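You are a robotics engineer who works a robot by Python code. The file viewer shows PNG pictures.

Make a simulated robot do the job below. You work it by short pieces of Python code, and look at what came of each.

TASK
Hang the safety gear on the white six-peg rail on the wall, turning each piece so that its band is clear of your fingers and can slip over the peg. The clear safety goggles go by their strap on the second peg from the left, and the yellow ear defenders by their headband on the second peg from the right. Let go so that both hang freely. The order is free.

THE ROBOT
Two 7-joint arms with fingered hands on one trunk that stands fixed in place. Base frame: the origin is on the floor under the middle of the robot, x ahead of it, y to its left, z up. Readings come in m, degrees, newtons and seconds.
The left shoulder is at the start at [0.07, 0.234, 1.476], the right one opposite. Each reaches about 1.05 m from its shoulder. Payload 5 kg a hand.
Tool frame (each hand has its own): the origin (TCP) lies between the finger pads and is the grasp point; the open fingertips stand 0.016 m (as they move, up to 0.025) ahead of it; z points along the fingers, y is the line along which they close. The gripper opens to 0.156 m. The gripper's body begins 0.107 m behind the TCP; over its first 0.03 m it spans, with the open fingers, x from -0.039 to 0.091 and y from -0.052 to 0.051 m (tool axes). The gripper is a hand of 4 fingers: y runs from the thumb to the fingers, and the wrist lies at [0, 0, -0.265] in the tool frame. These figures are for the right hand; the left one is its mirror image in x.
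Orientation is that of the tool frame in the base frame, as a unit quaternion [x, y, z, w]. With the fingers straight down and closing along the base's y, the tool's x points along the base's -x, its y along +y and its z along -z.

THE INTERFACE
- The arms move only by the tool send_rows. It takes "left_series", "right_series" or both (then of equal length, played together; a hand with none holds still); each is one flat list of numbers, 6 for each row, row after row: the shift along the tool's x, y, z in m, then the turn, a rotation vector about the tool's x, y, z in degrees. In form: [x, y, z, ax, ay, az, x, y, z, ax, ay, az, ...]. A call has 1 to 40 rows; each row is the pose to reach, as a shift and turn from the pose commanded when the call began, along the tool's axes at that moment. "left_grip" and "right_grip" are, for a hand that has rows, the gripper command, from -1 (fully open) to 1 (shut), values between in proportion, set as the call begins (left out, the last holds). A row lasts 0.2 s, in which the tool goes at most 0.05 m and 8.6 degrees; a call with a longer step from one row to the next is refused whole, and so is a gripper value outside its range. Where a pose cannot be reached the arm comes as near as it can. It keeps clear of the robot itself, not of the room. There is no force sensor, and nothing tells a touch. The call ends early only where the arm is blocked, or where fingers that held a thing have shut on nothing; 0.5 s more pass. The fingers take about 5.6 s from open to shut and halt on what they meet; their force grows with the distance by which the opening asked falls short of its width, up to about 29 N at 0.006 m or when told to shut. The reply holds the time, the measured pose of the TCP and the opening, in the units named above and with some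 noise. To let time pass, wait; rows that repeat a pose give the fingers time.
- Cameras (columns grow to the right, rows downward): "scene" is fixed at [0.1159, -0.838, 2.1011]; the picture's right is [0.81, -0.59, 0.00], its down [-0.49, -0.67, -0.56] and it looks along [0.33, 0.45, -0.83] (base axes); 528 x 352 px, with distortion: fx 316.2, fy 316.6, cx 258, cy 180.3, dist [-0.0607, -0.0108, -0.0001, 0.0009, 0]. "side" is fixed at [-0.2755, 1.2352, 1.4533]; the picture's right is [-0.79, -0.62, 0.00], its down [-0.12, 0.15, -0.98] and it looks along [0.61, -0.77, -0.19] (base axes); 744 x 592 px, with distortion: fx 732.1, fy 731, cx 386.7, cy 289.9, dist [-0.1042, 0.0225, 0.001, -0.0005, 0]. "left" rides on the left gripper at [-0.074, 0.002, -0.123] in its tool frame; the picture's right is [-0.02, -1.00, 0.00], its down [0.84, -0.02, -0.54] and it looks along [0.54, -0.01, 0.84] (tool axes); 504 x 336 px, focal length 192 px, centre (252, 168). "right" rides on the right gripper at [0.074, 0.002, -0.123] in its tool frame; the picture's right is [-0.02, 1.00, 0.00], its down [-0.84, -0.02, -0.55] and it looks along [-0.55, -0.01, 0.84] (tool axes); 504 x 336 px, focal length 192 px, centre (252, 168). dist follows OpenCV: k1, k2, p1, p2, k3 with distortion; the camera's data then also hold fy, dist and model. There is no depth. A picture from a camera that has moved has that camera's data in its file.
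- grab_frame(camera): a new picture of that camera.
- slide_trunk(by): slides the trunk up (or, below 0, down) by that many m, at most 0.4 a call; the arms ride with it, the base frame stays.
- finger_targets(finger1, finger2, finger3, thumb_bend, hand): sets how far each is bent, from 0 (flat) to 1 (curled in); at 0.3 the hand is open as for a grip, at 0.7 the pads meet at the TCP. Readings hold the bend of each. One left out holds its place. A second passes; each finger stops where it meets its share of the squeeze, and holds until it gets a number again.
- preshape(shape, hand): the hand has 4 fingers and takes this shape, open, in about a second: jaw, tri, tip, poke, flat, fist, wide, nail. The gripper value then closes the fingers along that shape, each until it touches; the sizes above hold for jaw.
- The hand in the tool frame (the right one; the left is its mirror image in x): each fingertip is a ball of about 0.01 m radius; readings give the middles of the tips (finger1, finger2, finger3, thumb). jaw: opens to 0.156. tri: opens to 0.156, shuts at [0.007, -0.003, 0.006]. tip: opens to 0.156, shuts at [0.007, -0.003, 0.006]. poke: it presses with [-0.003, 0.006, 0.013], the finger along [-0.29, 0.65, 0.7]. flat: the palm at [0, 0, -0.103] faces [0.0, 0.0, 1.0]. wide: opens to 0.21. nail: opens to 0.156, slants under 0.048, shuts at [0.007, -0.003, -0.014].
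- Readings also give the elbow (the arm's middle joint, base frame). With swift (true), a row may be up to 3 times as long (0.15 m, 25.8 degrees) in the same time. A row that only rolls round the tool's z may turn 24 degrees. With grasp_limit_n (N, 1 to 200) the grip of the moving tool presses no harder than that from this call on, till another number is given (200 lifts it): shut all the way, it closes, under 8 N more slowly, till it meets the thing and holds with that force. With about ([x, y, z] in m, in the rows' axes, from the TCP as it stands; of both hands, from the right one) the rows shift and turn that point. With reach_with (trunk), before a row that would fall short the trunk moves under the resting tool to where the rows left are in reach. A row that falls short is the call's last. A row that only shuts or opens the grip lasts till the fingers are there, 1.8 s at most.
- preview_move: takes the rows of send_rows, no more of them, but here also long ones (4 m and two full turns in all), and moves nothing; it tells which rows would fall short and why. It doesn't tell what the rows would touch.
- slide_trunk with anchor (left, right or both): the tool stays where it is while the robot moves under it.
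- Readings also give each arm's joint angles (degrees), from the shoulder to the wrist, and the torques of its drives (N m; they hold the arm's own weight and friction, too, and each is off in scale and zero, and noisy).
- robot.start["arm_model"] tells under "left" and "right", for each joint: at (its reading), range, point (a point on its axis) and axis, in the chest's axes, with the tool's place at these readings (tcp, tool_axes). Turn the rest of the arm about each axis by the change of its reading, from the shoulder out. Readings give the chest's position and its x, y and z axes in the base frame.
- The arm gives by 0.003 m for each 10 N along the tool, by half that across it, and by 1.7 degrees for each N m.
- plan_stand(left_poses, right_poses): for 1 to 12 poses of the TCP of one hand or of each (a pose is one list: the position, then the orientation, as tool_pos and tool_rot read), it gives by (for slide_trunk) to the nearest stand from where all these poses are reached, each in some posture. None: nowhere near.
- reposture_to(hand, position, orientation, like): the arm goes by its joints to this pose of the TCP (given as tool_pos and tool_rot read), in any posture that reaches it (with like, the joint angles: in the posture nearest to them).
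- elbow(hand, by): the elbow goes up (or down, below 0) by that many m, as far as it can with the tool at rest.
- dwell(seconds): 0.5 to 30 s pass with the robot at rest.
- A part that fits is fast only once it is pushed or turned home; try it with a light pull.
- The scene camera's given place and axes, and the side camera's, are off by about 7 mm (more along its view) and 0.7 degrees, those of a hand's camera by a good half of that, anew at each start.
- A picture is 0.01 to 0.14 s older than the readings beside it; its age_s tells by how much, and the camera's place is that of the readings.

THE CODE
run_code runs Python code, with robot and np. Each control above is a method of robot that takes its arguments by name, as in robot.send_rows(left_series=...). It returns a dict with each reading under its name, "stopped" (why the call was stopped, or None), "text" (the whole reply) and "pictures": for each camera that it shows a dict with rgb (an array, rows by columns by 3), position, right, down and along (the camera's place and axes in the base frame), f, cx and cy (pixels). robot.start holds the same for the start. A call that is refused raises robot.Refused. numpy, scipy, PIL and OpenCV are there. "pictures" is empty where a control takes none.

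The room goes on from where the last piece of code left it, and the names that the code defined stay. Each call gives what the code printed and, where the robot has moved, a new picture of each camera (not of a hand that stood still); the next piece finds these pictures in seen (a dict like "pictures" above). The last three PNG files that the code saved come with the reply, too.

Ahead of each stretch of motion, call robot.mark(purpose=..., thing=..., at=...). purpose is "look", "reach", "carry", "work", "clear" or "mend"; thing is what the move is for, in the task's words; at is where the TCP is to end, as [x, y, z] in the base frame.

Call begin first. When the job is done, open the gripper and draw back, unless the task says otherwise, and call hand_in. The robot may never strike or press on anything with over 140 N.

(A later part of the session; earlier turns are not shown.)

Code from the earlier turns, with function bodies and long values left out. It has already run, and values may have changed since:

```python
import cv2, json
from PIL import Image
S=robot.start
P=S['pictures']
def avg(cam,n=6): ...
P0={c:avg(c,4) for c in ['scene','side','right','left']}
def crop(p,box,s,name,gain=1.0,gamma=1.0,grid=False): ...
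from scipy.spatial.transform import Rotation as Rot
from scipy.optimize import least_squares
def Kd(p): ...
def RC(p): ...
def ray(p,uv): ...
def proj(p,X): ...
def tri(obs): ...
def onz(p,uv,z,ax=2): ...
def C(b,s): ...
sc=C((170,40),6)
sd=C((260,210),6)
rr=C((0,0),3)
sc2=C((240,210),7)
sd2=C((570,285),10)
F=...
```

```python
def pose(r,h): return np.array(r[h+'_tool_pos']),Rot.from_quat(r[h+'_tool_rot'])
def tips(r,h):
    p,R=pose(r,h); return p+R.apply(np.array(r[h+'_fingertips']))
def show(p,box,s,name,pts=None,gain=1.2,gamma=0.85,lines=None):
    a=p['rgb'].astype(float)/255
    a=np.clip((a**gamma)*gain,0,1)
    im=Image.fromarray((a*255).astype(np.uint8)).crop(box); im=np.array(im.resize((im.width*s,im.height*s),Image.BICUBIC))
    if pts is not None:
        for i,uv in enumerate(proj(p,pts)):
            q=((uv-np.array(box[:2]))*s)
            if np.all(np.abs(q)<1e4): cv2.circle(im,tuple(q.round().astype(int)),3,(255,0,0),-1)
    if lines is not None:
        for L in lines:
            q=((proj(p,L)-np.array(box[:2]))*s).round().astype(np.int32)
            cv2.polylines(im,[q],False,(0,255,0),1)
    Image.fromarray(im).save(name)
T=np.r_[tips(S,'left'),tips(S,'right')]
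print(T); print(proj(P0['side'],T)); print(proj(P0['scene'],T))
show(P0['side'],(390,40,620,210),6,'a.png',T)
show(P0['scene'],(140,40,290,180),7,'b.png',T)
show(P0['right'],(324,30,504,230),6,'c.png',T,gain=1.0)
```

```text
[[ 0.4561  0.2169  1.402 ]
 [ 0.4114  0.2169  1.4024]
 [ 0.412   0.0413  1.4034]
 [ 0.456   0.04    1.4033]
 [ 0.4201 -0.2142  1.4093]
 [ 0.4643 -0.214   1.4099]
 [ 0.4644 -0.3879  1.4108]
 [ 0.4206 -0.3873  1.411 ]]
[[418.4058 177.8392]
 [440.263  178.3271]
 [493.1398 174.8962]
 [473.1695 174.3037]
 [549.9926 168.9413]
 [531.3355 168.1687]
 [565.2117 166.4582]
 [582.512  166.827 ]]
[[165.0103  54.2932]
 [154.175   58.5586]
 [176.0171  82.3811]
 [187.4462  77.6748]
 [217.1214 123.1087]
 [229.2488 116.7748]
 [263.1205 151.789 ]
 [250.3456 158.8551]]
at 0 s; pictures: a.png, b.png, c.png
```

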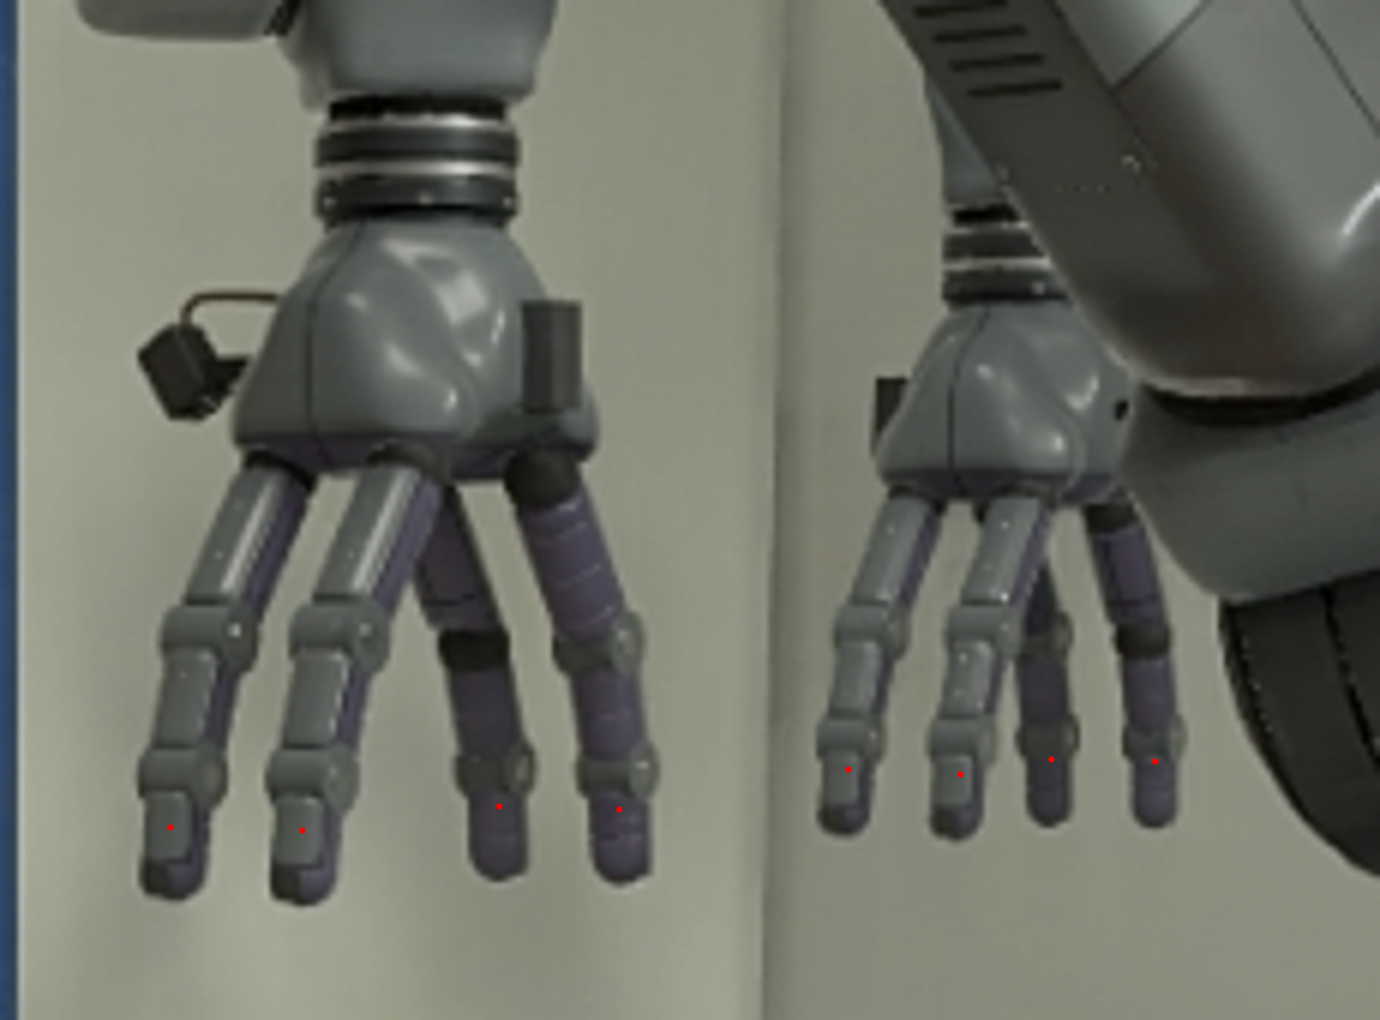

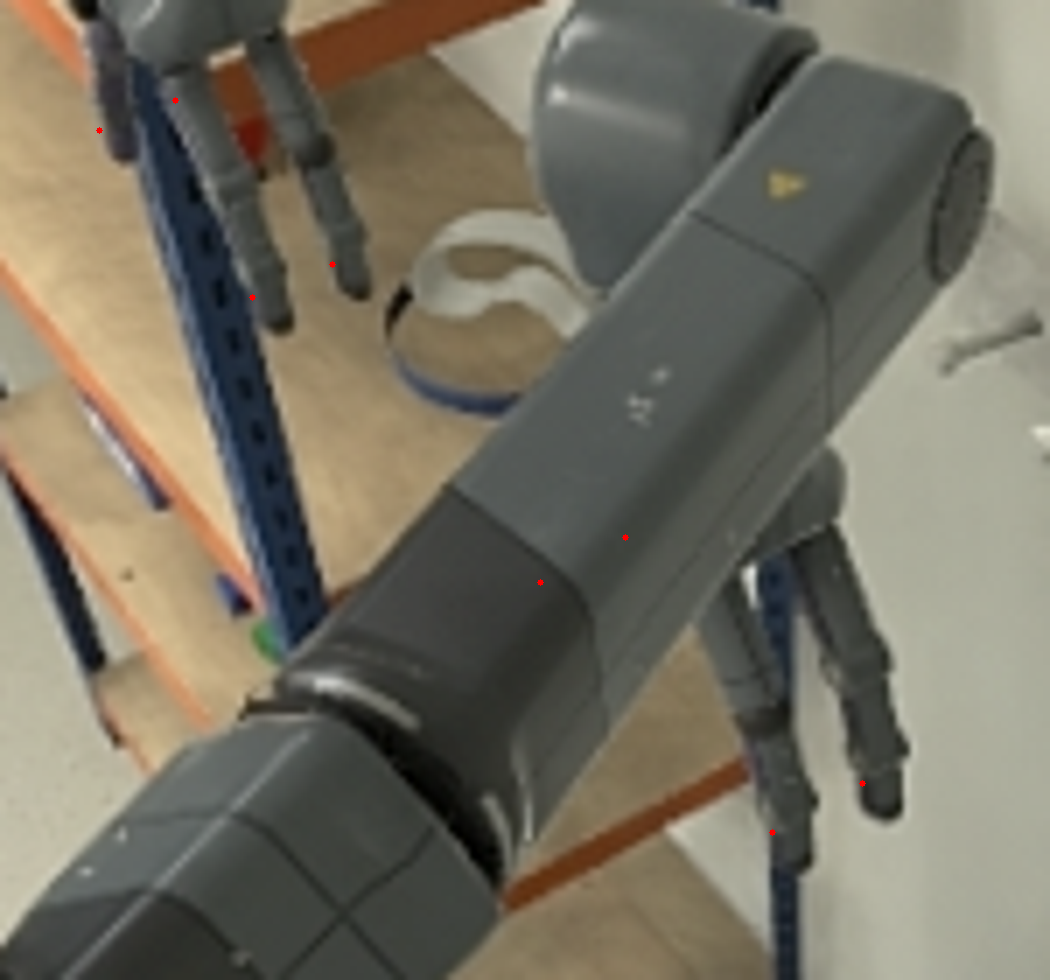

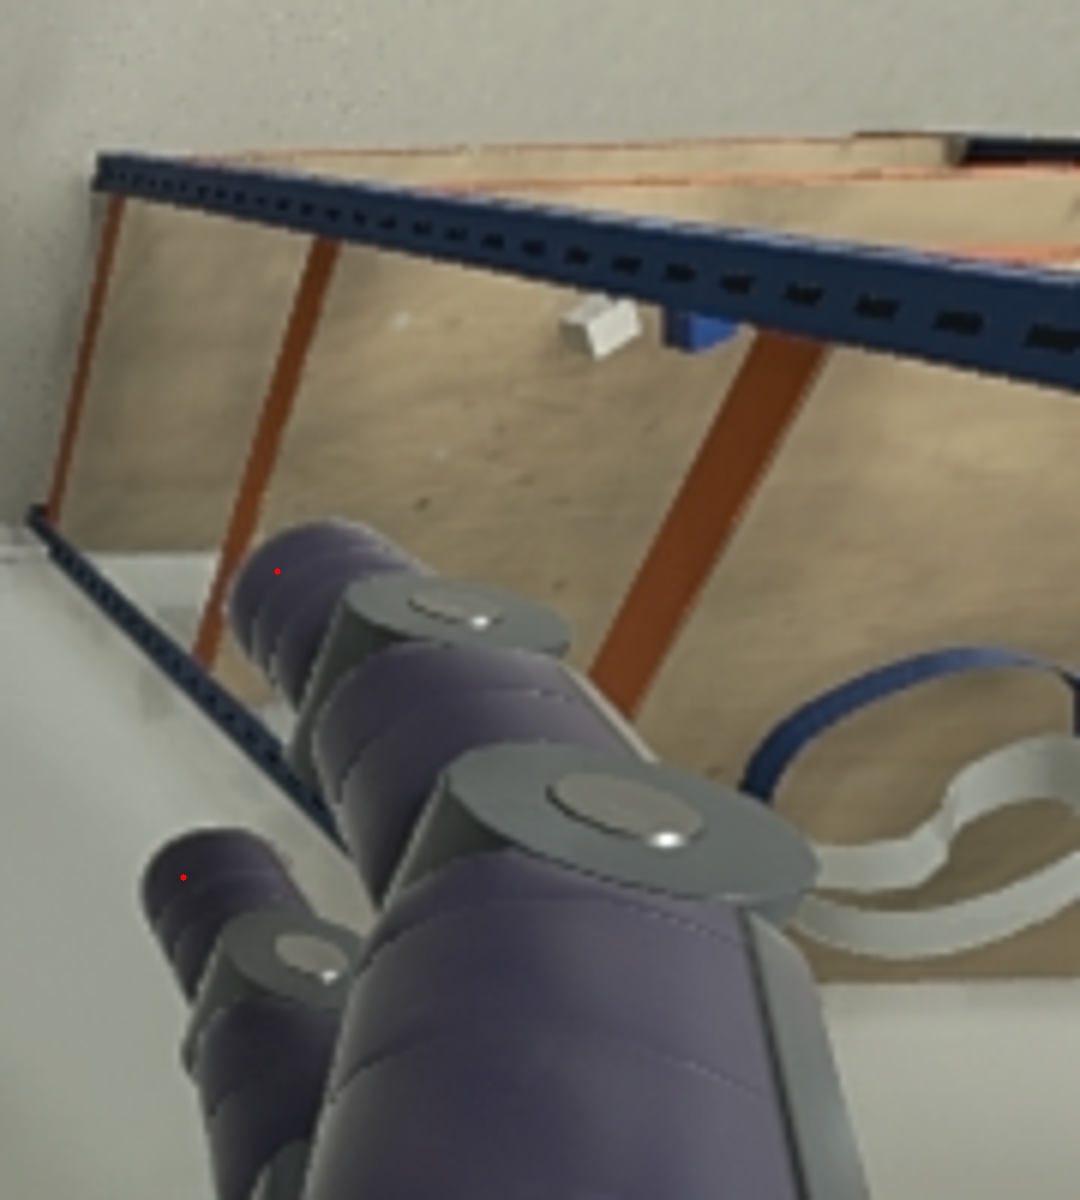

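```python
CAL={c:np.zeros(6) for c in P0}
for c in P0: P0[c]['name']=c
def cor(p,x=None):
    x=CAL[p['name']] if x is None else x
    R=RC(p); R2=R@Rot.from_rotvec(x[:3]).as_matrix(); q=dict(p)
    q['right'],q['down'],q['along']=R2.T; q['position']=np.array(p['position'])+R@x[3:]; return q
a=C((390,40),6); b=C((140,40),7)
KN=[(P0['side'],T[i],a(*uv),0.7) for i,uv in enumerate([(172,866),(303,872),(620,855),(499,852),(954,814),(843,810),(1049,804),(1155,806)])]
KN+=[(P0['scene'],T[i],b(*uv),0.6) for i,uv in [(1,(123,148)),(2,(277,319)),(3,(357,285)),(6,(882,800)),(7,(792,850))]]
KN+=[(P0['right'],T[i],rr(*uv),2.5) for i,uv in [(7,(423,404)),(6,(474,547)),(4,(1130,391)),(5,(1078,537))]]
KN+=[(P0['left'],T[i],rr(*uv),2.5) for i,uv in [(0,(387,379)),(1,(436,533)),(3,(1132,400)),(2,(1074,549))]]
s3=C((90,0),5); s4=C((0,150),3); r6=C((324,30),6)
PEG=[] # (pic, index, 'k'/'b', uv, sigma)
for k,o in F.items():
    if k[0] in 'kb' and k[1].isdigit():
        for c,uv in o.items(): PEG.append((P0[c],int(k[1]),k[0],uv,0.6))
PEG+=[(P0['side'],1,'k',sd(355,355),0.6),(P0['side'],1,'b',sd(203,358),0.6)]
FREE={k:[(P0[c],uv,0.8) for c,uv in F[k].items()] for k in ['railTR','railBR','cabFront','cabBack']}
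FREE['cabFront'].append((P0['left'],rr(1457,110),1.0))
FREE['postfoot']=[(P0['scene'],s3(598,1075),1),(P0['right'],r6(93,188),1),(P0['left'],rr(679,139),1)]
FREE['postfoot2']=[(P0['scene'],s3(582,1082),1),(P0['right'],r6(100,155),1),(P0['left'],rr(680,155),1)]
FREE['estop']=[(P0['scene'],(176.5,234),1),(P0['left'],rr(735,306),1)]
def pegpt(g,i,t):
    X=np.array([g[0],g[1]-(i-2)*g[6],g[2]]) if t=='k' else np.array([g[3],g[1]-(i-2)*g[6],g[5]])
    return X
def BA():
    names=list(CAL); fn=list(FREE)
    x0=np.r_[np.concatenate([CAL[c] for c in names]),[0.815,0,1.195,0.895,0,1.183,0.1],np.concatenate([tri([(p,uv) for p,uv,s in FREE[k]])[0] for k in fn])]
    def f(x):
        cal={c:x[6*i:6*i+6] for i,c in enumerate(names)}; g=x[24:31]; X=x[31:].reshape(-1,3); res=[]; cache={}
        def cp(p):
            if id(p) not in cache: cache[id(p)]=cor(p,cal[p['name']])
            return cache[id(p)]
        for c in names:
            k=1 if c in('scene','side') else 0.55
            res+=list(cal[c][:3]/(np.radians(0.45)*k))+list(cal[c][3:]/(np.array([.004,.004,.008])*k))
        for p,Y,uv,s in KN: res+=list((proj(cp(p),Y)[0]-uv)/s)
        for p,i,t,uv,s in PEG: res+=list((proj(cp(p),pegpt(g,i,t))[0]-uv)/s)
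        res.append(g[4])
        for k,Y in zip(fn,X):
            for p,uv,s in FREE[k]: res+=list((proj(cp(p),Y)[0]-uv)/s)
            if k.startswith('postfoot'): res.append(Y[2]/0.003)
        return np.array(res)
    r=least_squares(f,x0,loss='soft_l1',x_scale=0.01)
    for i,c in enumerate(names): CAL[c]=r.x[6*i:6*i+6]; print(c,np.degrees(CAL[c][:3]),CAL[c][3:])
    print('peg',r.x[24:31],'rms',np.sqrt(np.mean(r.fun**2)),np.abs(r.fun).max())
    for k,Y in zip(fn,r.x[31:].reshape(-1,3)): print(k,Y)
    return r.x[24:31]
G=BA()
Q={c:cor(P0[c]) for c in P0}
```

```text
scene [ 0.2319 -0.3792 -0.0013] [-0.0023 -0.0025 -0.0056]
side [ 0.5935 -0.027   0.0543] [-0.0003  0.0014 -0.004 ]
right [ 0.1409 -0.0992 -0.2474] [-0.0056 -0.0013 -0.0039]
left [-0.0248  0.1649 -0.0187] [-0.0009 -0.0001  0.0002]
peg [ 0.8057  0.0001  1.2096  0.8806 -0.      1.2002  0.0996] rms 0.5842714705899884 2.558748749255807
railTR [ 0.884  -0.446   1.2407]
railBR [ 0.8826 -0.4484  1.1515]
cabFront [ 0.5356 -0.4404  0.969 ]
cabBack [ 0.5377 -0.8941  0.9693]
postfoot [0.4838 0.3032 0.    ]
postfoot2 [0.4531 0.3045 0.0002]
estop [0.1896 0.1658 0.2663]
at 0 s; pictures: none, as the robot has not moved
```

```python
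for n,uv in [('upper top',(1130,177)),('upper bot',(1130,250)),('upper top far',(0,292)),('upper bot far',(0,409)),('low top',(1133,932)),('low bot',(1133,998)),('low top2',(350,1324)),('post edge',(1177,900)),('vac foot',(270,1120)),('vac foot2',(28,1226))]:
    print(n,onz(Q['side'],s4(*uv),0.452,0))
zs=onz(Q['side'],s4(1133,932),0.452,0)[2]
for n,uv in [('back corner',(668,752)),('side edge',(1133,900)),('back edge',(230,895)),('vac foot',(270,1120)),('vac foot2',(28,1226))]:
    print(n,onz(Q['side'],s4(*uv),zs))
for n,uv in [('side top',(830,346)),('side top2',(635,720))]:
    print(n,onz(Q['right'],r6(*uv),zs),onz(Q['right'],r6(*uv),0.305,1))
for n,uv in [('side bot',(757,332)),('side bot2',(590,675))]:
    print(n,onz(Q['right'],r6(*uv),0.305,1))
for n,uv in [('up side top',(768,108)),('up side bot',(772,150))]:
    print(n,onz(Q['scene'],s3(*uv),0.305,1))
show(Q['scene'],(185,60,235,110),20,'a.png',gain=1.4)
show(Q['right'],(440,130,504,200),14,'b.png',gain=1.2)
show(Q['side'],(155,385,270,465),11,'c.png',gain=1.6,gamma=1)
```

```text
upper top [0.452  0.336  1.3682]
upper bot [0.452  0.3362 1.3295]
upper top far [0.452  0.9266 1.3671]
upper bot far [0.452  0.9301 1.3285]
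low top [0.452  0.3358 0.943 ]
low bot [0.452  0.336  0.9027]
low top2 [0.452  0.8336 0.9435]
post edge [0.452  0.2952 0.9489]
vac foot [0.452  0.8579 1.0433]
vac foot2 [0.452  0.953  1.0404]
back corner [0.9019 0.2994 0.943 ]
side edge [0.4808 0.3001 0.943 ]
back edge [0.9006 0.6346 0.943 ]
vac foot [0.6308 0.7647 0.943 ]
vac foot2 [0.6243 0.8855 0.943 ]
side top [0.4881 0.3075 0.943 ] [0.4876 0.305  0.9454]
side top2 [0.6927 0.3106 0.943 ] [0.6897 0.305  0.9485]
side bot [0.4883 0.305  0.9048]
side bot2 [0.6806 0.305  0.9078]
up side top [0.8615 0.305  1.3699]
up side bot [0.8639 0.305  1.3291]
at 0 s; pictures: a.png, b.png, c.png
```

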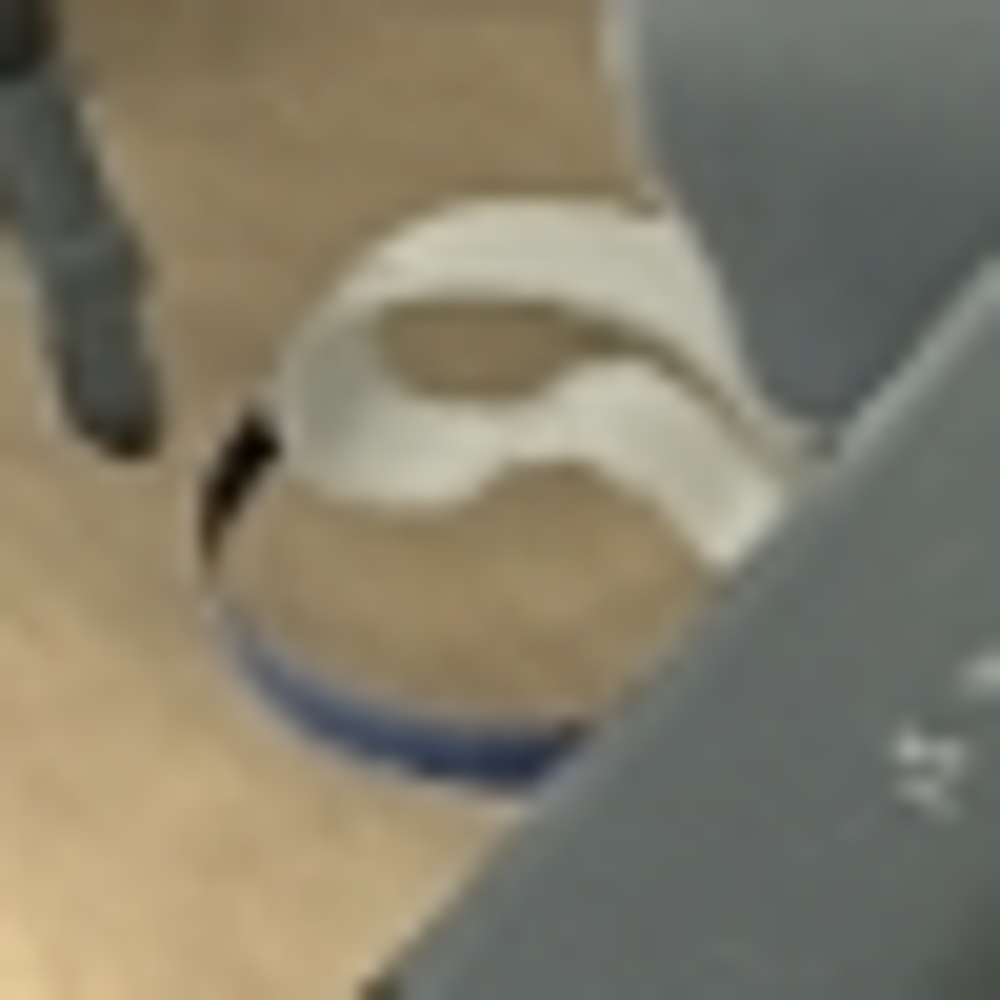

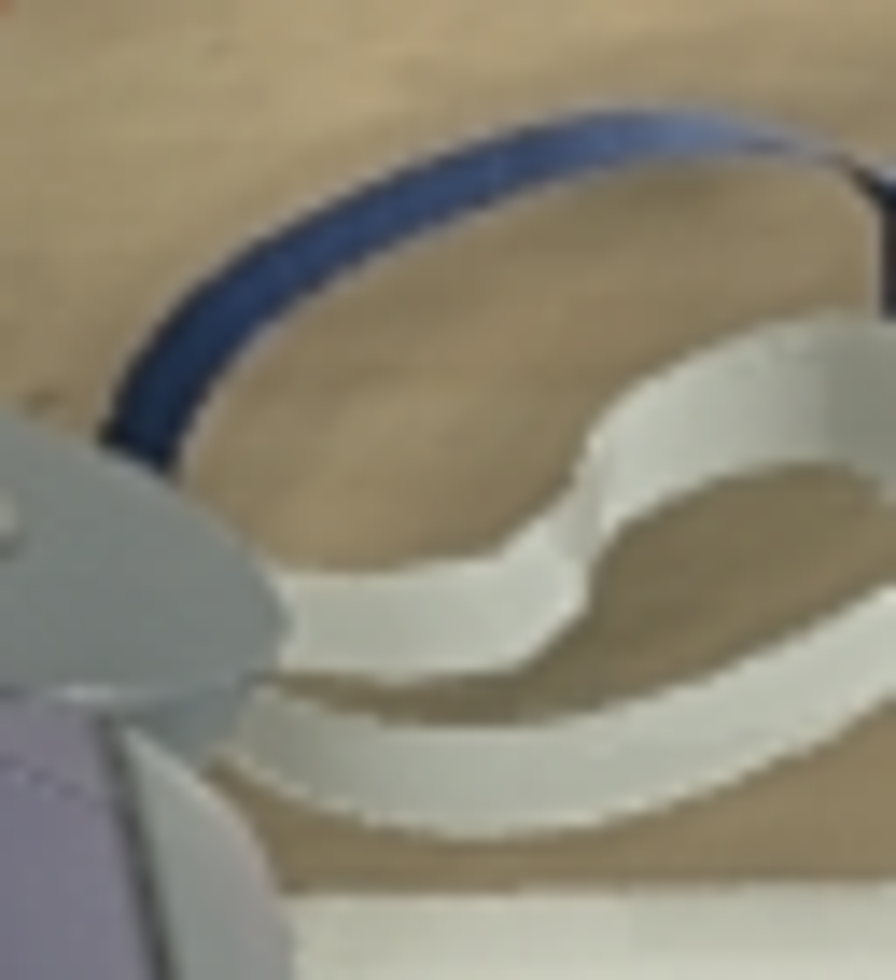

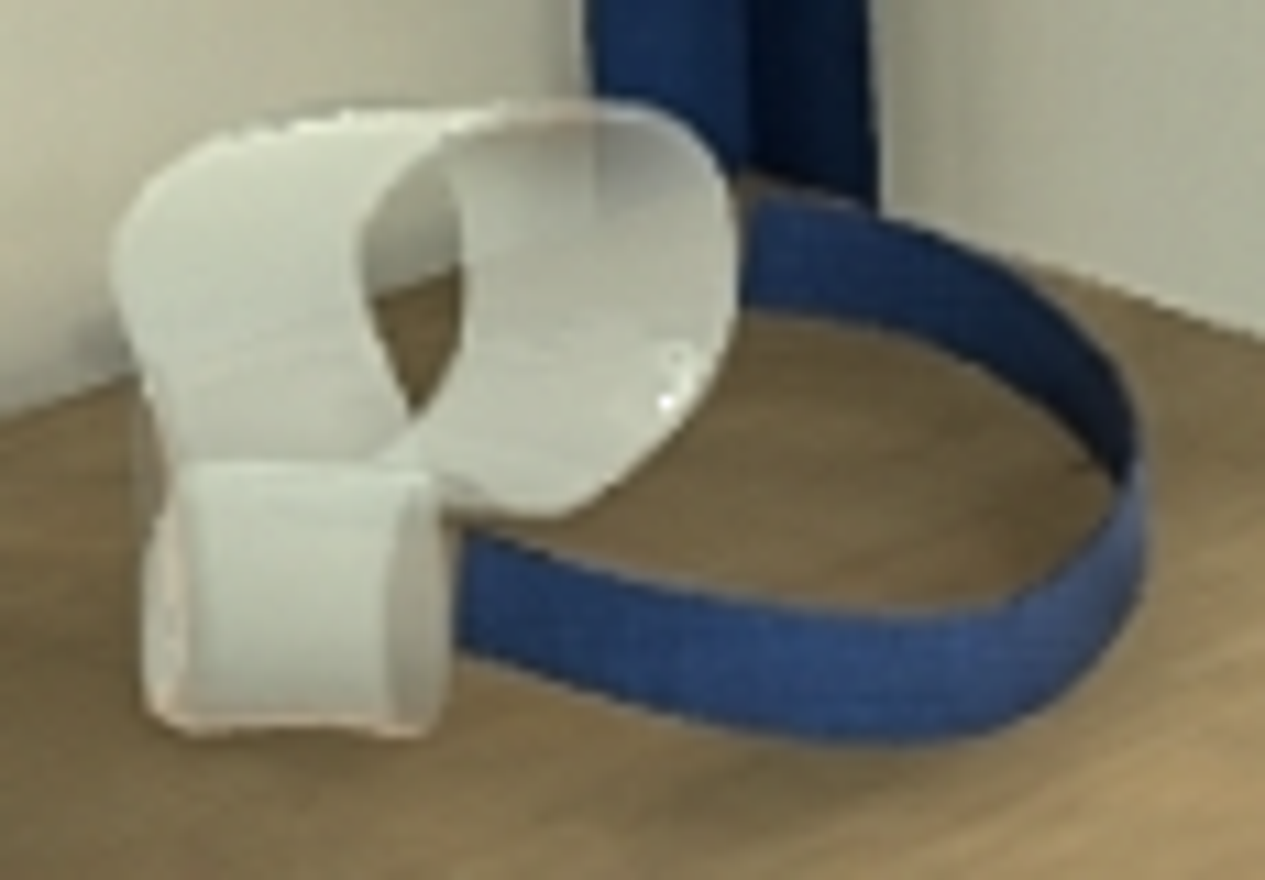

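```python
gs=C((155,385),11); gr=C((440,130),14); gc=C((185,60),20)
top=[(Q['side'],gs(*u)) for u in [(600,572),(750,603),(900,613),(1020,597),(1100,520),(1140,440),(1100,340),(1000,262),(880,215)]]+[(Q['right'],gr(*u)) for u in [(180,470),(240,350),(400,245),(600,170),(800,150)]]+[(Q['scene'],gc(*u)) for u in [(225,600),(300,675),(420,720),(570,725)]]
bot=[(Q['side'],gs(*u)) for u in [(600,690),(750,730),(900,745),(1030,715),(1130,610),(1000,375),(880,322)]]+[(Q['right'],gr(*u)) for u in [(105,430),(200,290),(400,170),(620,108)]]+[(Q['scene'],gc(*u)) for u in [(240,680),(340,750),(520,790)]]
def dpoly(pl,uv):
    a=pl[:-1];b=pl[1:];d=b-a;t=np.clip(((uv-a)*d).sum(1)/(d*d).sum(1),0,1); return np.linalg.norm(a+t[:,None]*d-uv,axis=1).min()
def gR(x): return Rot.from_euler('ZYX',x[3:6])
def strap(x,s,n=80):
    th=np.linspace(-x[9],x[9],n)  # local x: towards back of strap
    return x[:3]+gR(x).apply(np.c_[x[6]*np.cos(th),x[7]*np.sin(th),np.full(n,s*x[8]/2)])
def f(x):
    res=[]
    for s,L in((1,top),(-1,bot)):
        W=strap(x,s)
        for p,uv in L: res.append(dpoly(proj(p,W),np.array(uv)))
    for s,e,uv in[(1,0,(462,530)),(-1,0,(455,650)),(1,-1,(748,203)),(-1,-1,(742,310))]:
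        res+=list(proj(Q['side'],strap(x,s)[e])[0]-gs(*uv))
    res.append(x[5]/0.05)
    return res
r=least_squares(f,[0.7,0.45,0.975,np.radians(-120),0,0,0.09,0.08,0.018,1.7],x_scale=0.01); XS=r.x
print(XS,np.degrees(XS[3:6]),np.sqrt(np.mean(r.fun**2)))
print(strap(XS,0,9))
L=[strap(XS,1),strap(XS,-1)]
show(Q['scene'],(185,60,235,110),16,'a.png',gain=1.4,lines=L)
show(Q['right'],(440,130,504,200),12,'b.png',gain=1.2,lines=L)
show(Q['side'],(155,385,270,465),8,'c.png',gain=1.6,gamma=1,lines=L)
```

```text
[ 0.7142  0.4501  0.9765 -2.5542  0.2609  0.0171  0.0638  0.079   0.0212  1.9622] [-146.3437   14.9512    0.9805] 0.8763186004167567
[[0.6936 0.5241 0.9816]
 [0.6659 0.5123 0.9736]
 [0.6496 0.4859 0.9663]
 [0.6485 0.451  0.9614]
 [0.6629 0.4159 0.9601]
 [0.6895 0.3889 0.9626]
 [0.7218 0.3763 0.9685]
 [0.7524 0.3811 0.9762]
 [0.774  0.4022 0.984 ]]
at 0 s; pictures: a.png, b.png, c.png
```

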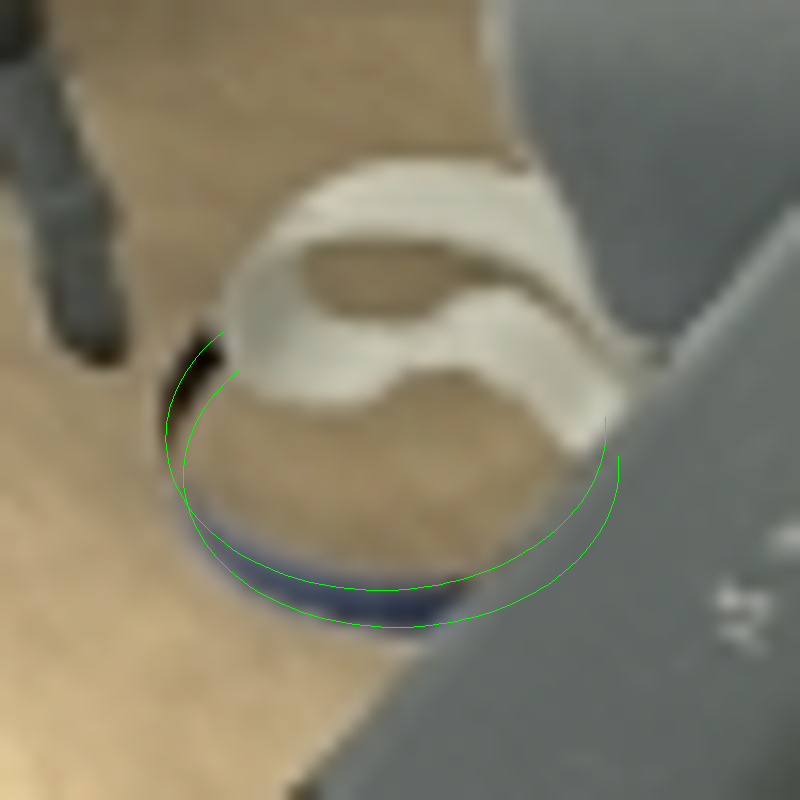

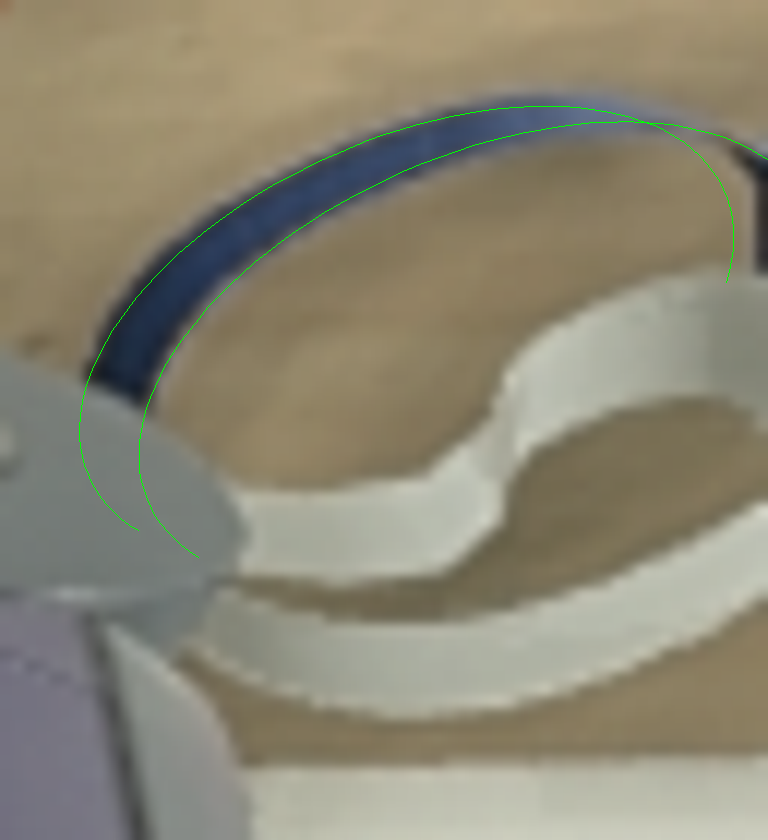

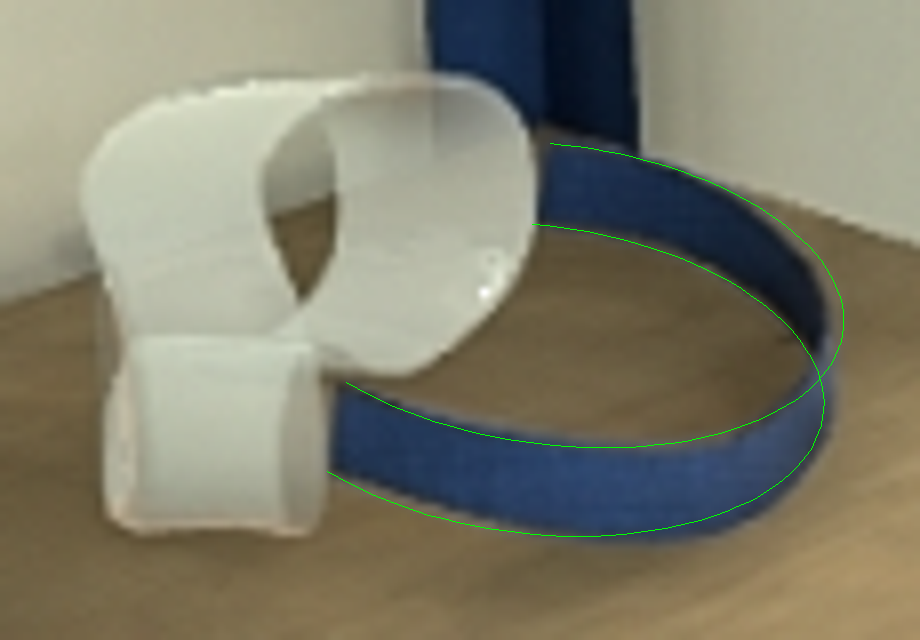

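```python
show(Q['right'],(50,30,165,115),11,'a.png',gain=1.3,gamma=0.65)
show(Q['scene'],(270,250,345,325),14,'b.png',gain=1.4,gamma=0.6)
for z in (1.0,1.01):
  for n,uv in [('A far',(180,170)),('A near',(333,183)),('A outer',(245,131)),('A inner',(260,208)),('B far',(218,258)),('B near',(358,258)),('B inner',(285,231)),('B outer',(295,303))]:
    print(n,onz(Q['right'],rr(*uv),z))
print('band',onz(Q['right'],rr(452,228),0.985))
print('A bottom', onz(Q['side'],sd2(665,528),0.963),'band bottom',onz(Q['side'],sd2(330,588),0.963))
```

```text
A far [ 0.382  -0.7747  1.    ]
A near [ 0.3941 -0.6536  1.    ]
A outer [ 0.3568 -0.708   1.    ]
A inner [ 0.411  -0.7229  1.    ]
B far [ 0.449  -0.7792  1.    ]
B near [ 0.4518 -0.6559  1.    ]
B inner [ 0.4289 -0.7101  1.    ]
B outer [ 0.4887 -0.729   1.    ]
A far [ 0.3817 -0.766   1.01  ]
A near [ 0.3936 -0.6471  1.01  ]
A outer [ 0.357  -0.7006  1.01  ]
A inner [ 0.4101 -0.7152  1.01  ]
B far [ 0.4475 -0.7704  1.01  ]
B near [ 0.4502 -0.6494  1.01  ]
B inner [ 0.4278 -0.7026  1.01  ]
B outer [ 0.4864 -0.7211  1.01  ]
band [ 0.4317 -0.5731  0.985 ]
A bottom [ 0.3722 -0.6937  0.963 ] band bottom [ 0.4215 -0.5755  0.963 ]
at 0 s; pictures: a.png, b.png
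```

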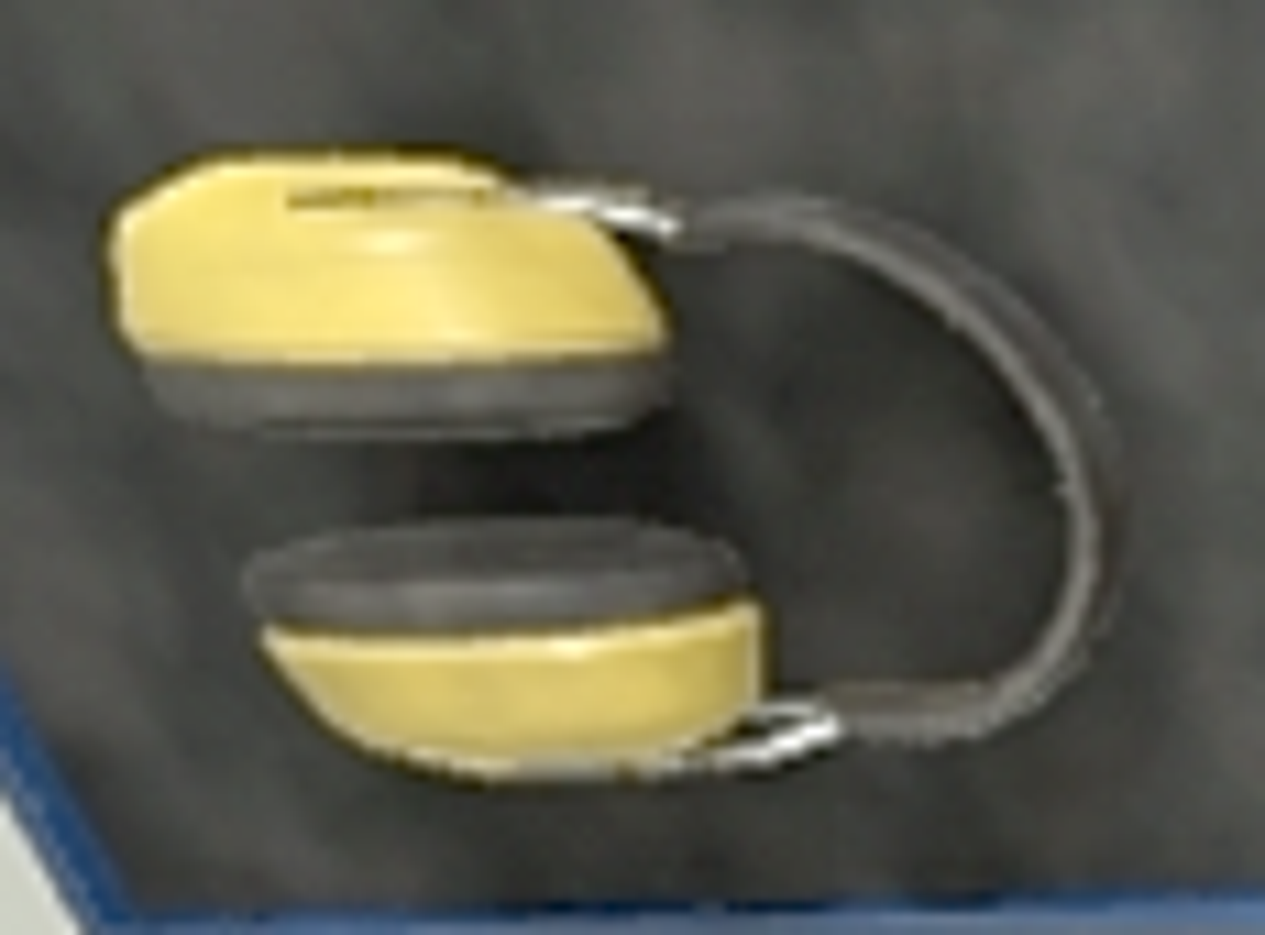

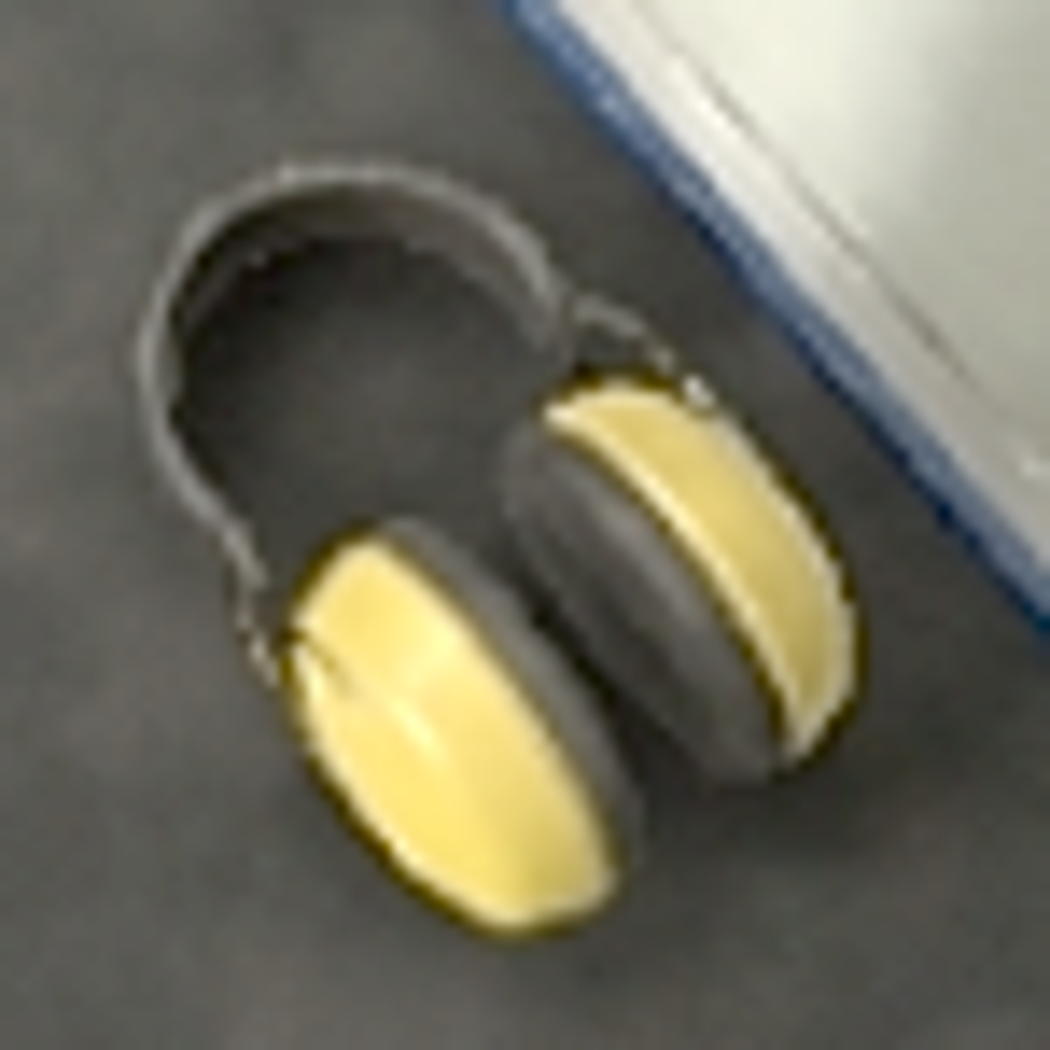

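```python
from scipy.interpolate import CubicSpline, PchipInterpolator
from scipy.spatial.transform import RotationSpline, Slerp
AM=S['arm_model']
def fk(h,q,cz=1.4765):
    m=AM[h]; R=np.eye(3); t=np.zeros(3); pts=[]
    for i in range(7):
        p=np.array(m['point'][i]); ax=np.array(m['axis'][i]); ax/=np.linalg.norm(ax)
        pts.append(R@p+t)
        Ri=Rot.from_rotvec(ax*np.radians(q[i]-m['at'][i])).as_matrix()
        t=R@(p-Ri@p)+t; R=R@Ri
    off=np.array([0,0,cz])
    return R@np.array(m['tcp'])+t+off,Rot.from_matrix(R@np.array(m['tool_axes']).T),np.array(pts)+off
def ik(h,p,R,q0,cz=1.4765,w=1e-4):
    rg=np.array(AM[h]['range']); q0=np.clip(q0,rg[:,0]+1.1,rg[:,1]-1.1)
    def f(q):
        a,b,_=fk(h,q,cz); return np.r_[a-p,0.3*(b*R.inv()).as_rotvec(),w*(q-q0)]
    r=least_squares(f,q0,bounds=(rg[:,0]+1,rg[:,1]-1)); return r.x,np.linalg.norm(r.fun[:6])
def frame(z,x=None,y=None):
    z=np.array(z,float); z/=np.linalg.norm(z)
    if x is not None:
        x=np.array(x,float); x-=z*(x@z); x/=np.linalg.norm(x); y=np.cross(z,x)
    else:
        y=np.array(y,float); y-=z*(y@z); y/=np.linalg.norm(y); x=np.cross(y,z)
    return Rot.from_matrix(np.c_[x,y,z])
CMD={h:pose(S,h) for h in('left','right')}
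LAST=S
def path(start,wps,v=0.04,w=7.0,ease=3):
    W=[start]+list(wps); Pp=np.array([a for a,b in W],float); Rs=Rot.concatenate([b for a,b in W])
    d=[max(np.linalg.norm(Pp[i+1]-Pp[i])/v,np.degrees((Rs[i+1]*Rs[i].inv()).magnitude())/w,1e-3) for i in range(len(W)-1)]
    t=np.r_[0,np.cumsum(d)]; ps=PchipInterpolator(t,Pp); rs=RotationSpline(t,Rs) if len(W)>2 else Slerp(t,Rs)
    if len(W)>2:
        qs=Rs.as_quat()
        for i in range(1,len(qs)):
            if qs[i]@qs[i-1]<0: qs[i]*=-1
        qi=PchipInterpolator(t,qs); rs=lambda u:Rot.from_quat(qi(u))
    tt=np.linspace(0,t[-1],800); pp=ps(tt); r_=rs(tt)
    ds=np.maximum(np.linalg.norm(np.diff(pp,axis=0),axis=1)/v,np.degrees((r_[1:]*r_[:-1].inv()).magnitude())/w); s=np.r_[0,np.cumsum(ds)]
    n=1
    while True:
        k=np.arange(1,n+1); prof=np.minimum(1,np.minimum(k,n+1-k)/ease)
        if prof.sum()>=s[-1]: break
        n+=1
    u=np.clip(np.interp(np.cumsum(prof)/prof.sum()*s[-1],s,tt),0,t[-1])
    return [(ps(x),rs(x)) for x in u]
def rows(start,poses):
    p0,R0=start; out=[]
    for p,R in poses: out+=list(R0.inv().apply(p-p0))+list(np.degrees((R0.inv()*R).as_rotvec()))
    return [float(round(x,5)) for x in out]
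def report(r,h):
    p,R=pose(r,h)
    print('stopped',r['stopped'],'t',r['clock'],'pos',p,'err mm',1000*(p-CMD[h][0]),'rot err',np.degrees((R*CMD[h][1].inv()).as_rotvec()).round(2))
    print(' gap',r[h+'_finger_gap'],'bend',r[h+'_bend'],'q',r[h+'_joint angles'],'elbow',r[h+'_elbow'],'chest',r['chest position'][2]); print(' tq',r[h+'_joint torques'])
def send(h,poses,grip=None,**kw):
    global LAST
    a={h+'_series':rows(CMD[h],poses)}
    if grip is not None: a[h+'_grip']=grip
    r=robot.send_rows(**a,**kw); LAST=r
    CMD[h]=poses[-1]; report(r,h)
    if r['stopped']: print(r['text']); CMD[h]=pose(r,h)
    return r
def prev(h,poses):
    r=robot.preview_move(**{h+'_series':rows(CMD[h],poses)}); print(r['text']); return r
hd=np.radians(85.5); tl=np.radians(9)
eb=np.array([np.cos(hd)*np.cos(tl),np.sin(hd)*np.cos(tl),-np.sin(tl)])  # towards band top
RE=frame([0,0,-1]-eb*(eb@[0,0,-1]),x=-eb); print(RE.as_matrix())
EC=np.array([0.421,-0.712,1.005])
pre=EC-0.14*RE.apply([0,0,1])
RH=frame([1,0,0],x=[0,0,-1])
q=np.array(S['right_joint angles'])
for p,R in path(CMD['right'],[(pre,RE),(EC,RE),(pre,RE),([0.70,-0.3,1.12],RH),([0.85,-0.3,1.12],RH)],v=0.08,w=15,ease=1):
    q,e=ik('right',p,R,q); print(p,q.round(0),round(e,4),fk('right',q)[2][3])
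r=prev('right',[(pre,RE),(EC,RE),(pre,RE),(np.array([0.70,-0.3,1.12]),RH),(np.array([0.85,-0.3,1.12]),RH),(np.array([0.85,-0.3,1.07]),RH)])
print(r.keys())
```

```text
[[-0.0775 -0.9969 -0.0123]
 [-0.9846  0.0785 -0.156 ]
 [ 0.1564  0.     -0.9877]]
[ 0.4392 -0.3666  1.4009] [ 13. 114.   1. 114. -64.  95.  97.] 0.0001 [ 0.0692 -0.5549  1.6224]
[ 0.4362 -0.4278  1.3807] [ 24. 113. -12. 111. -68.  96.  75.] 0.0002 [ 0.0478 -0.5604  1.6077]
[ 0.4333 -0.4877  1.3544] [ 30. 115. -24. 109. -72.  93.  53.] 0.0001 [ 0.0288 -0.5582  1.6085]
[ 0.4303 -0.5491  1.3183] [ 33. 116. -34. 105. -75.  88.  31.] 0.0001 [ 0.0175 -0.5567  1.6083]
[ 0.4272 -0.6106  1.2681] [ 33. 116. -43. 101. -78.  80.  11.] 0.0001 [ 0.0162 -0.5589  1.6022]
[ 0.4245 -0.661   1.2062] [ 32. 114. -50.  96. -80.  73.  -3.] 0.0001 [ 0.0255 -0.5657  1.5872]
[ 0.4225 -0.6928  1.1333] [ 30. 109. -55.  90. -82.  65.  -8.] 0.0 [ 0.0433 -0.5751  1.5613]
[ 0.4215 -0.706   1.0545] [ 27. 102. -58.  84. -85.  59.  -9.] 0.0 [ 0.0648 -0.5831  1.5247]
[ 0.4212 -0.7092  1.0349] [ 26. 100. -59.  82. -85.  58.  -9.] 0.0 [ 0.0702 -0.5844  1.514 ]
[ 0.422  -0.6993  1.1142] [ 29. 107. -56.  88. -83.  64.  -9.] 0.0 [ 0.0486 -0.5773  1.5532]
[ 0.4348 -0.645   1.1416] [ 32. 111. -57.  96. -77.  62.  -3.] 0.0 [ 0.0315 -0.5712  1.5717]
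[ 0.4556 -0.5897  1.1385] [ 37. 114. -64. 102. -68.  50.   2.] 0.0001 [ 0.0134 -0.5672  1.5766]
[ 0.476  -0.5434  1.1358] [ 42. 115. -73. 108. -58.  37.   3.] 0.0001 [-0.0041 -0.5646  1.5736]
[ 0.4968 -0.5012  1.1332] [ 50. 115. -85. 113. -49.  24.   1.] 0.0001 [-0.0207 -0.5651  1.5564]
[ 0.5191 -0.4608  1.1306] [  69.  114. -108.  118.  -39.   11.   -7.] 0.0004 [-0.0416 -0.5669  1.5082]
[ 0.5443 -0.4205  1.128 ] [ 105.  119. -142.  120.  -39.    3.  -11.] 0.0005 [-0.0691 -0.5515  1.4123]
[ 0.5752 -0.3789  1.1253] [ 105.  106. -146.  116.  -86.  -19.   52.] 0.0011 [ 0.0016 -0.5767  1.4306]
[ 0.6193 -0.3341  1.1223] [  91.   80. -145.  111.  -66.  -53.   54.] 0.0003 [ 0.1475 -0.5767  1.4505]
[ 0.6901 -0.3005  1.12  ] [  81.   63. -138.  101.  -54.  -67.   59.] 0.0001 [ 0.2452 -0.5355  1.4259]
[ 0.7701 -0.3     1.12  ] [  81.   55. -134.   90.  -50.  -62.   62.] 0.0 [ 0.2864 -0.5064  1.4205]
[ 0.85 -0.3   1.12] [  80.   46. -132.   75.  -47.  -55.   67.] 0.0001 [ 0.3246 -0.4687  1.4108]
every row is in reach
right fingertips at the last pose, as now bent (base frame): [[0.856, -0.212, 1.048], [0.856, -0.212, 1.092], [0.856, -0.386, 1.092], [0.856, -0.386, 1.048]]
dict_keys(['stopped', 'text', 'every row is in reach', 'right fingertips at the last pose, as now bent (base frame)', 'pictures'])
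at 0 s; pictures: scene, side
```

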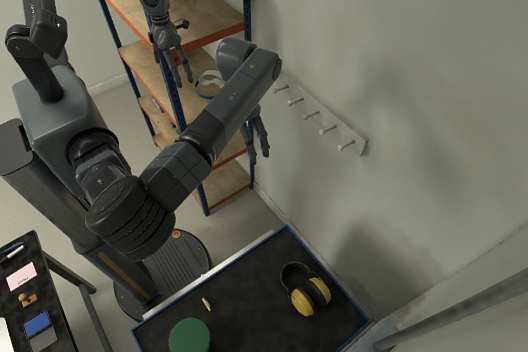

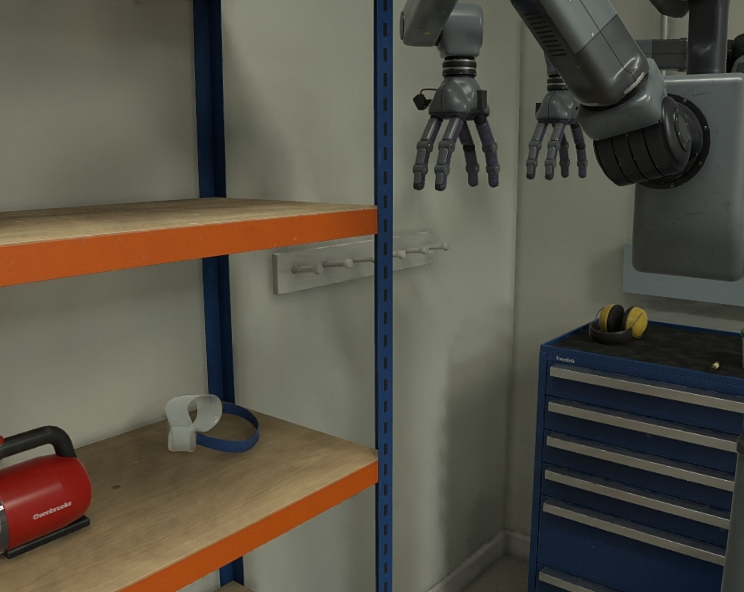

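```python
pre=EC-0.11*RE.apply([0,0,1])
robot.mark(purpose='reach',thing='yellow ear defenders',at=[float(x) for x in EC])
ps=path(CMD['right'],[(EC-0.20*RE.apply([0,0,1])+[0,0.03,0],RE*Rot.from_euler('z',8,degrees=True)),(pre,RE)])
print(len(ps))
r=send('right',ps)
def snap(c,n=3):
    p=avg(c,n); p['name']=c; return p
P1={c:snap(c) for c in ['scene','side','right']}
def ell(c,R,a,b,off):
    th=np.linspace(0,2*np.pi,40); return c+R.apply(np.c_[a*np.cos(th),np.full(40,off),b*np.sin(th)])
L=[ell(EC,RE,0.055,0.04,s*0.028) for s in(1,-1)]+[ell(EC,RE,0.035,0.025,s*0.065) for s in(1,-1)]
show(cor(P1['right']),(0,0,504,336),3,'a.png',pts=[EC],lines=L,gain=1.1,gamma=0.7)
```

```text
17
stopped None t 4.0 pos [ 0.4205 -0.6937  1.1131] err mm [-1.8501  1.1453 -0.5457] rot err [-0.    0.19 -0.31]
 gap 0.1559 bend [0.3, 0.3, 0.3, 0.3] q [31.3, 106.8, -57.6, 89.3, -83.7, 64.7, -7.4] elbow [0.0475, -0.5781, 1.545] chest 1.4762
 tq [11.2, 16.89, 17.21, -3.28, 0.67, -0.16, -0.07]
at 4 s; pictures: scene, right, side, a.png
```

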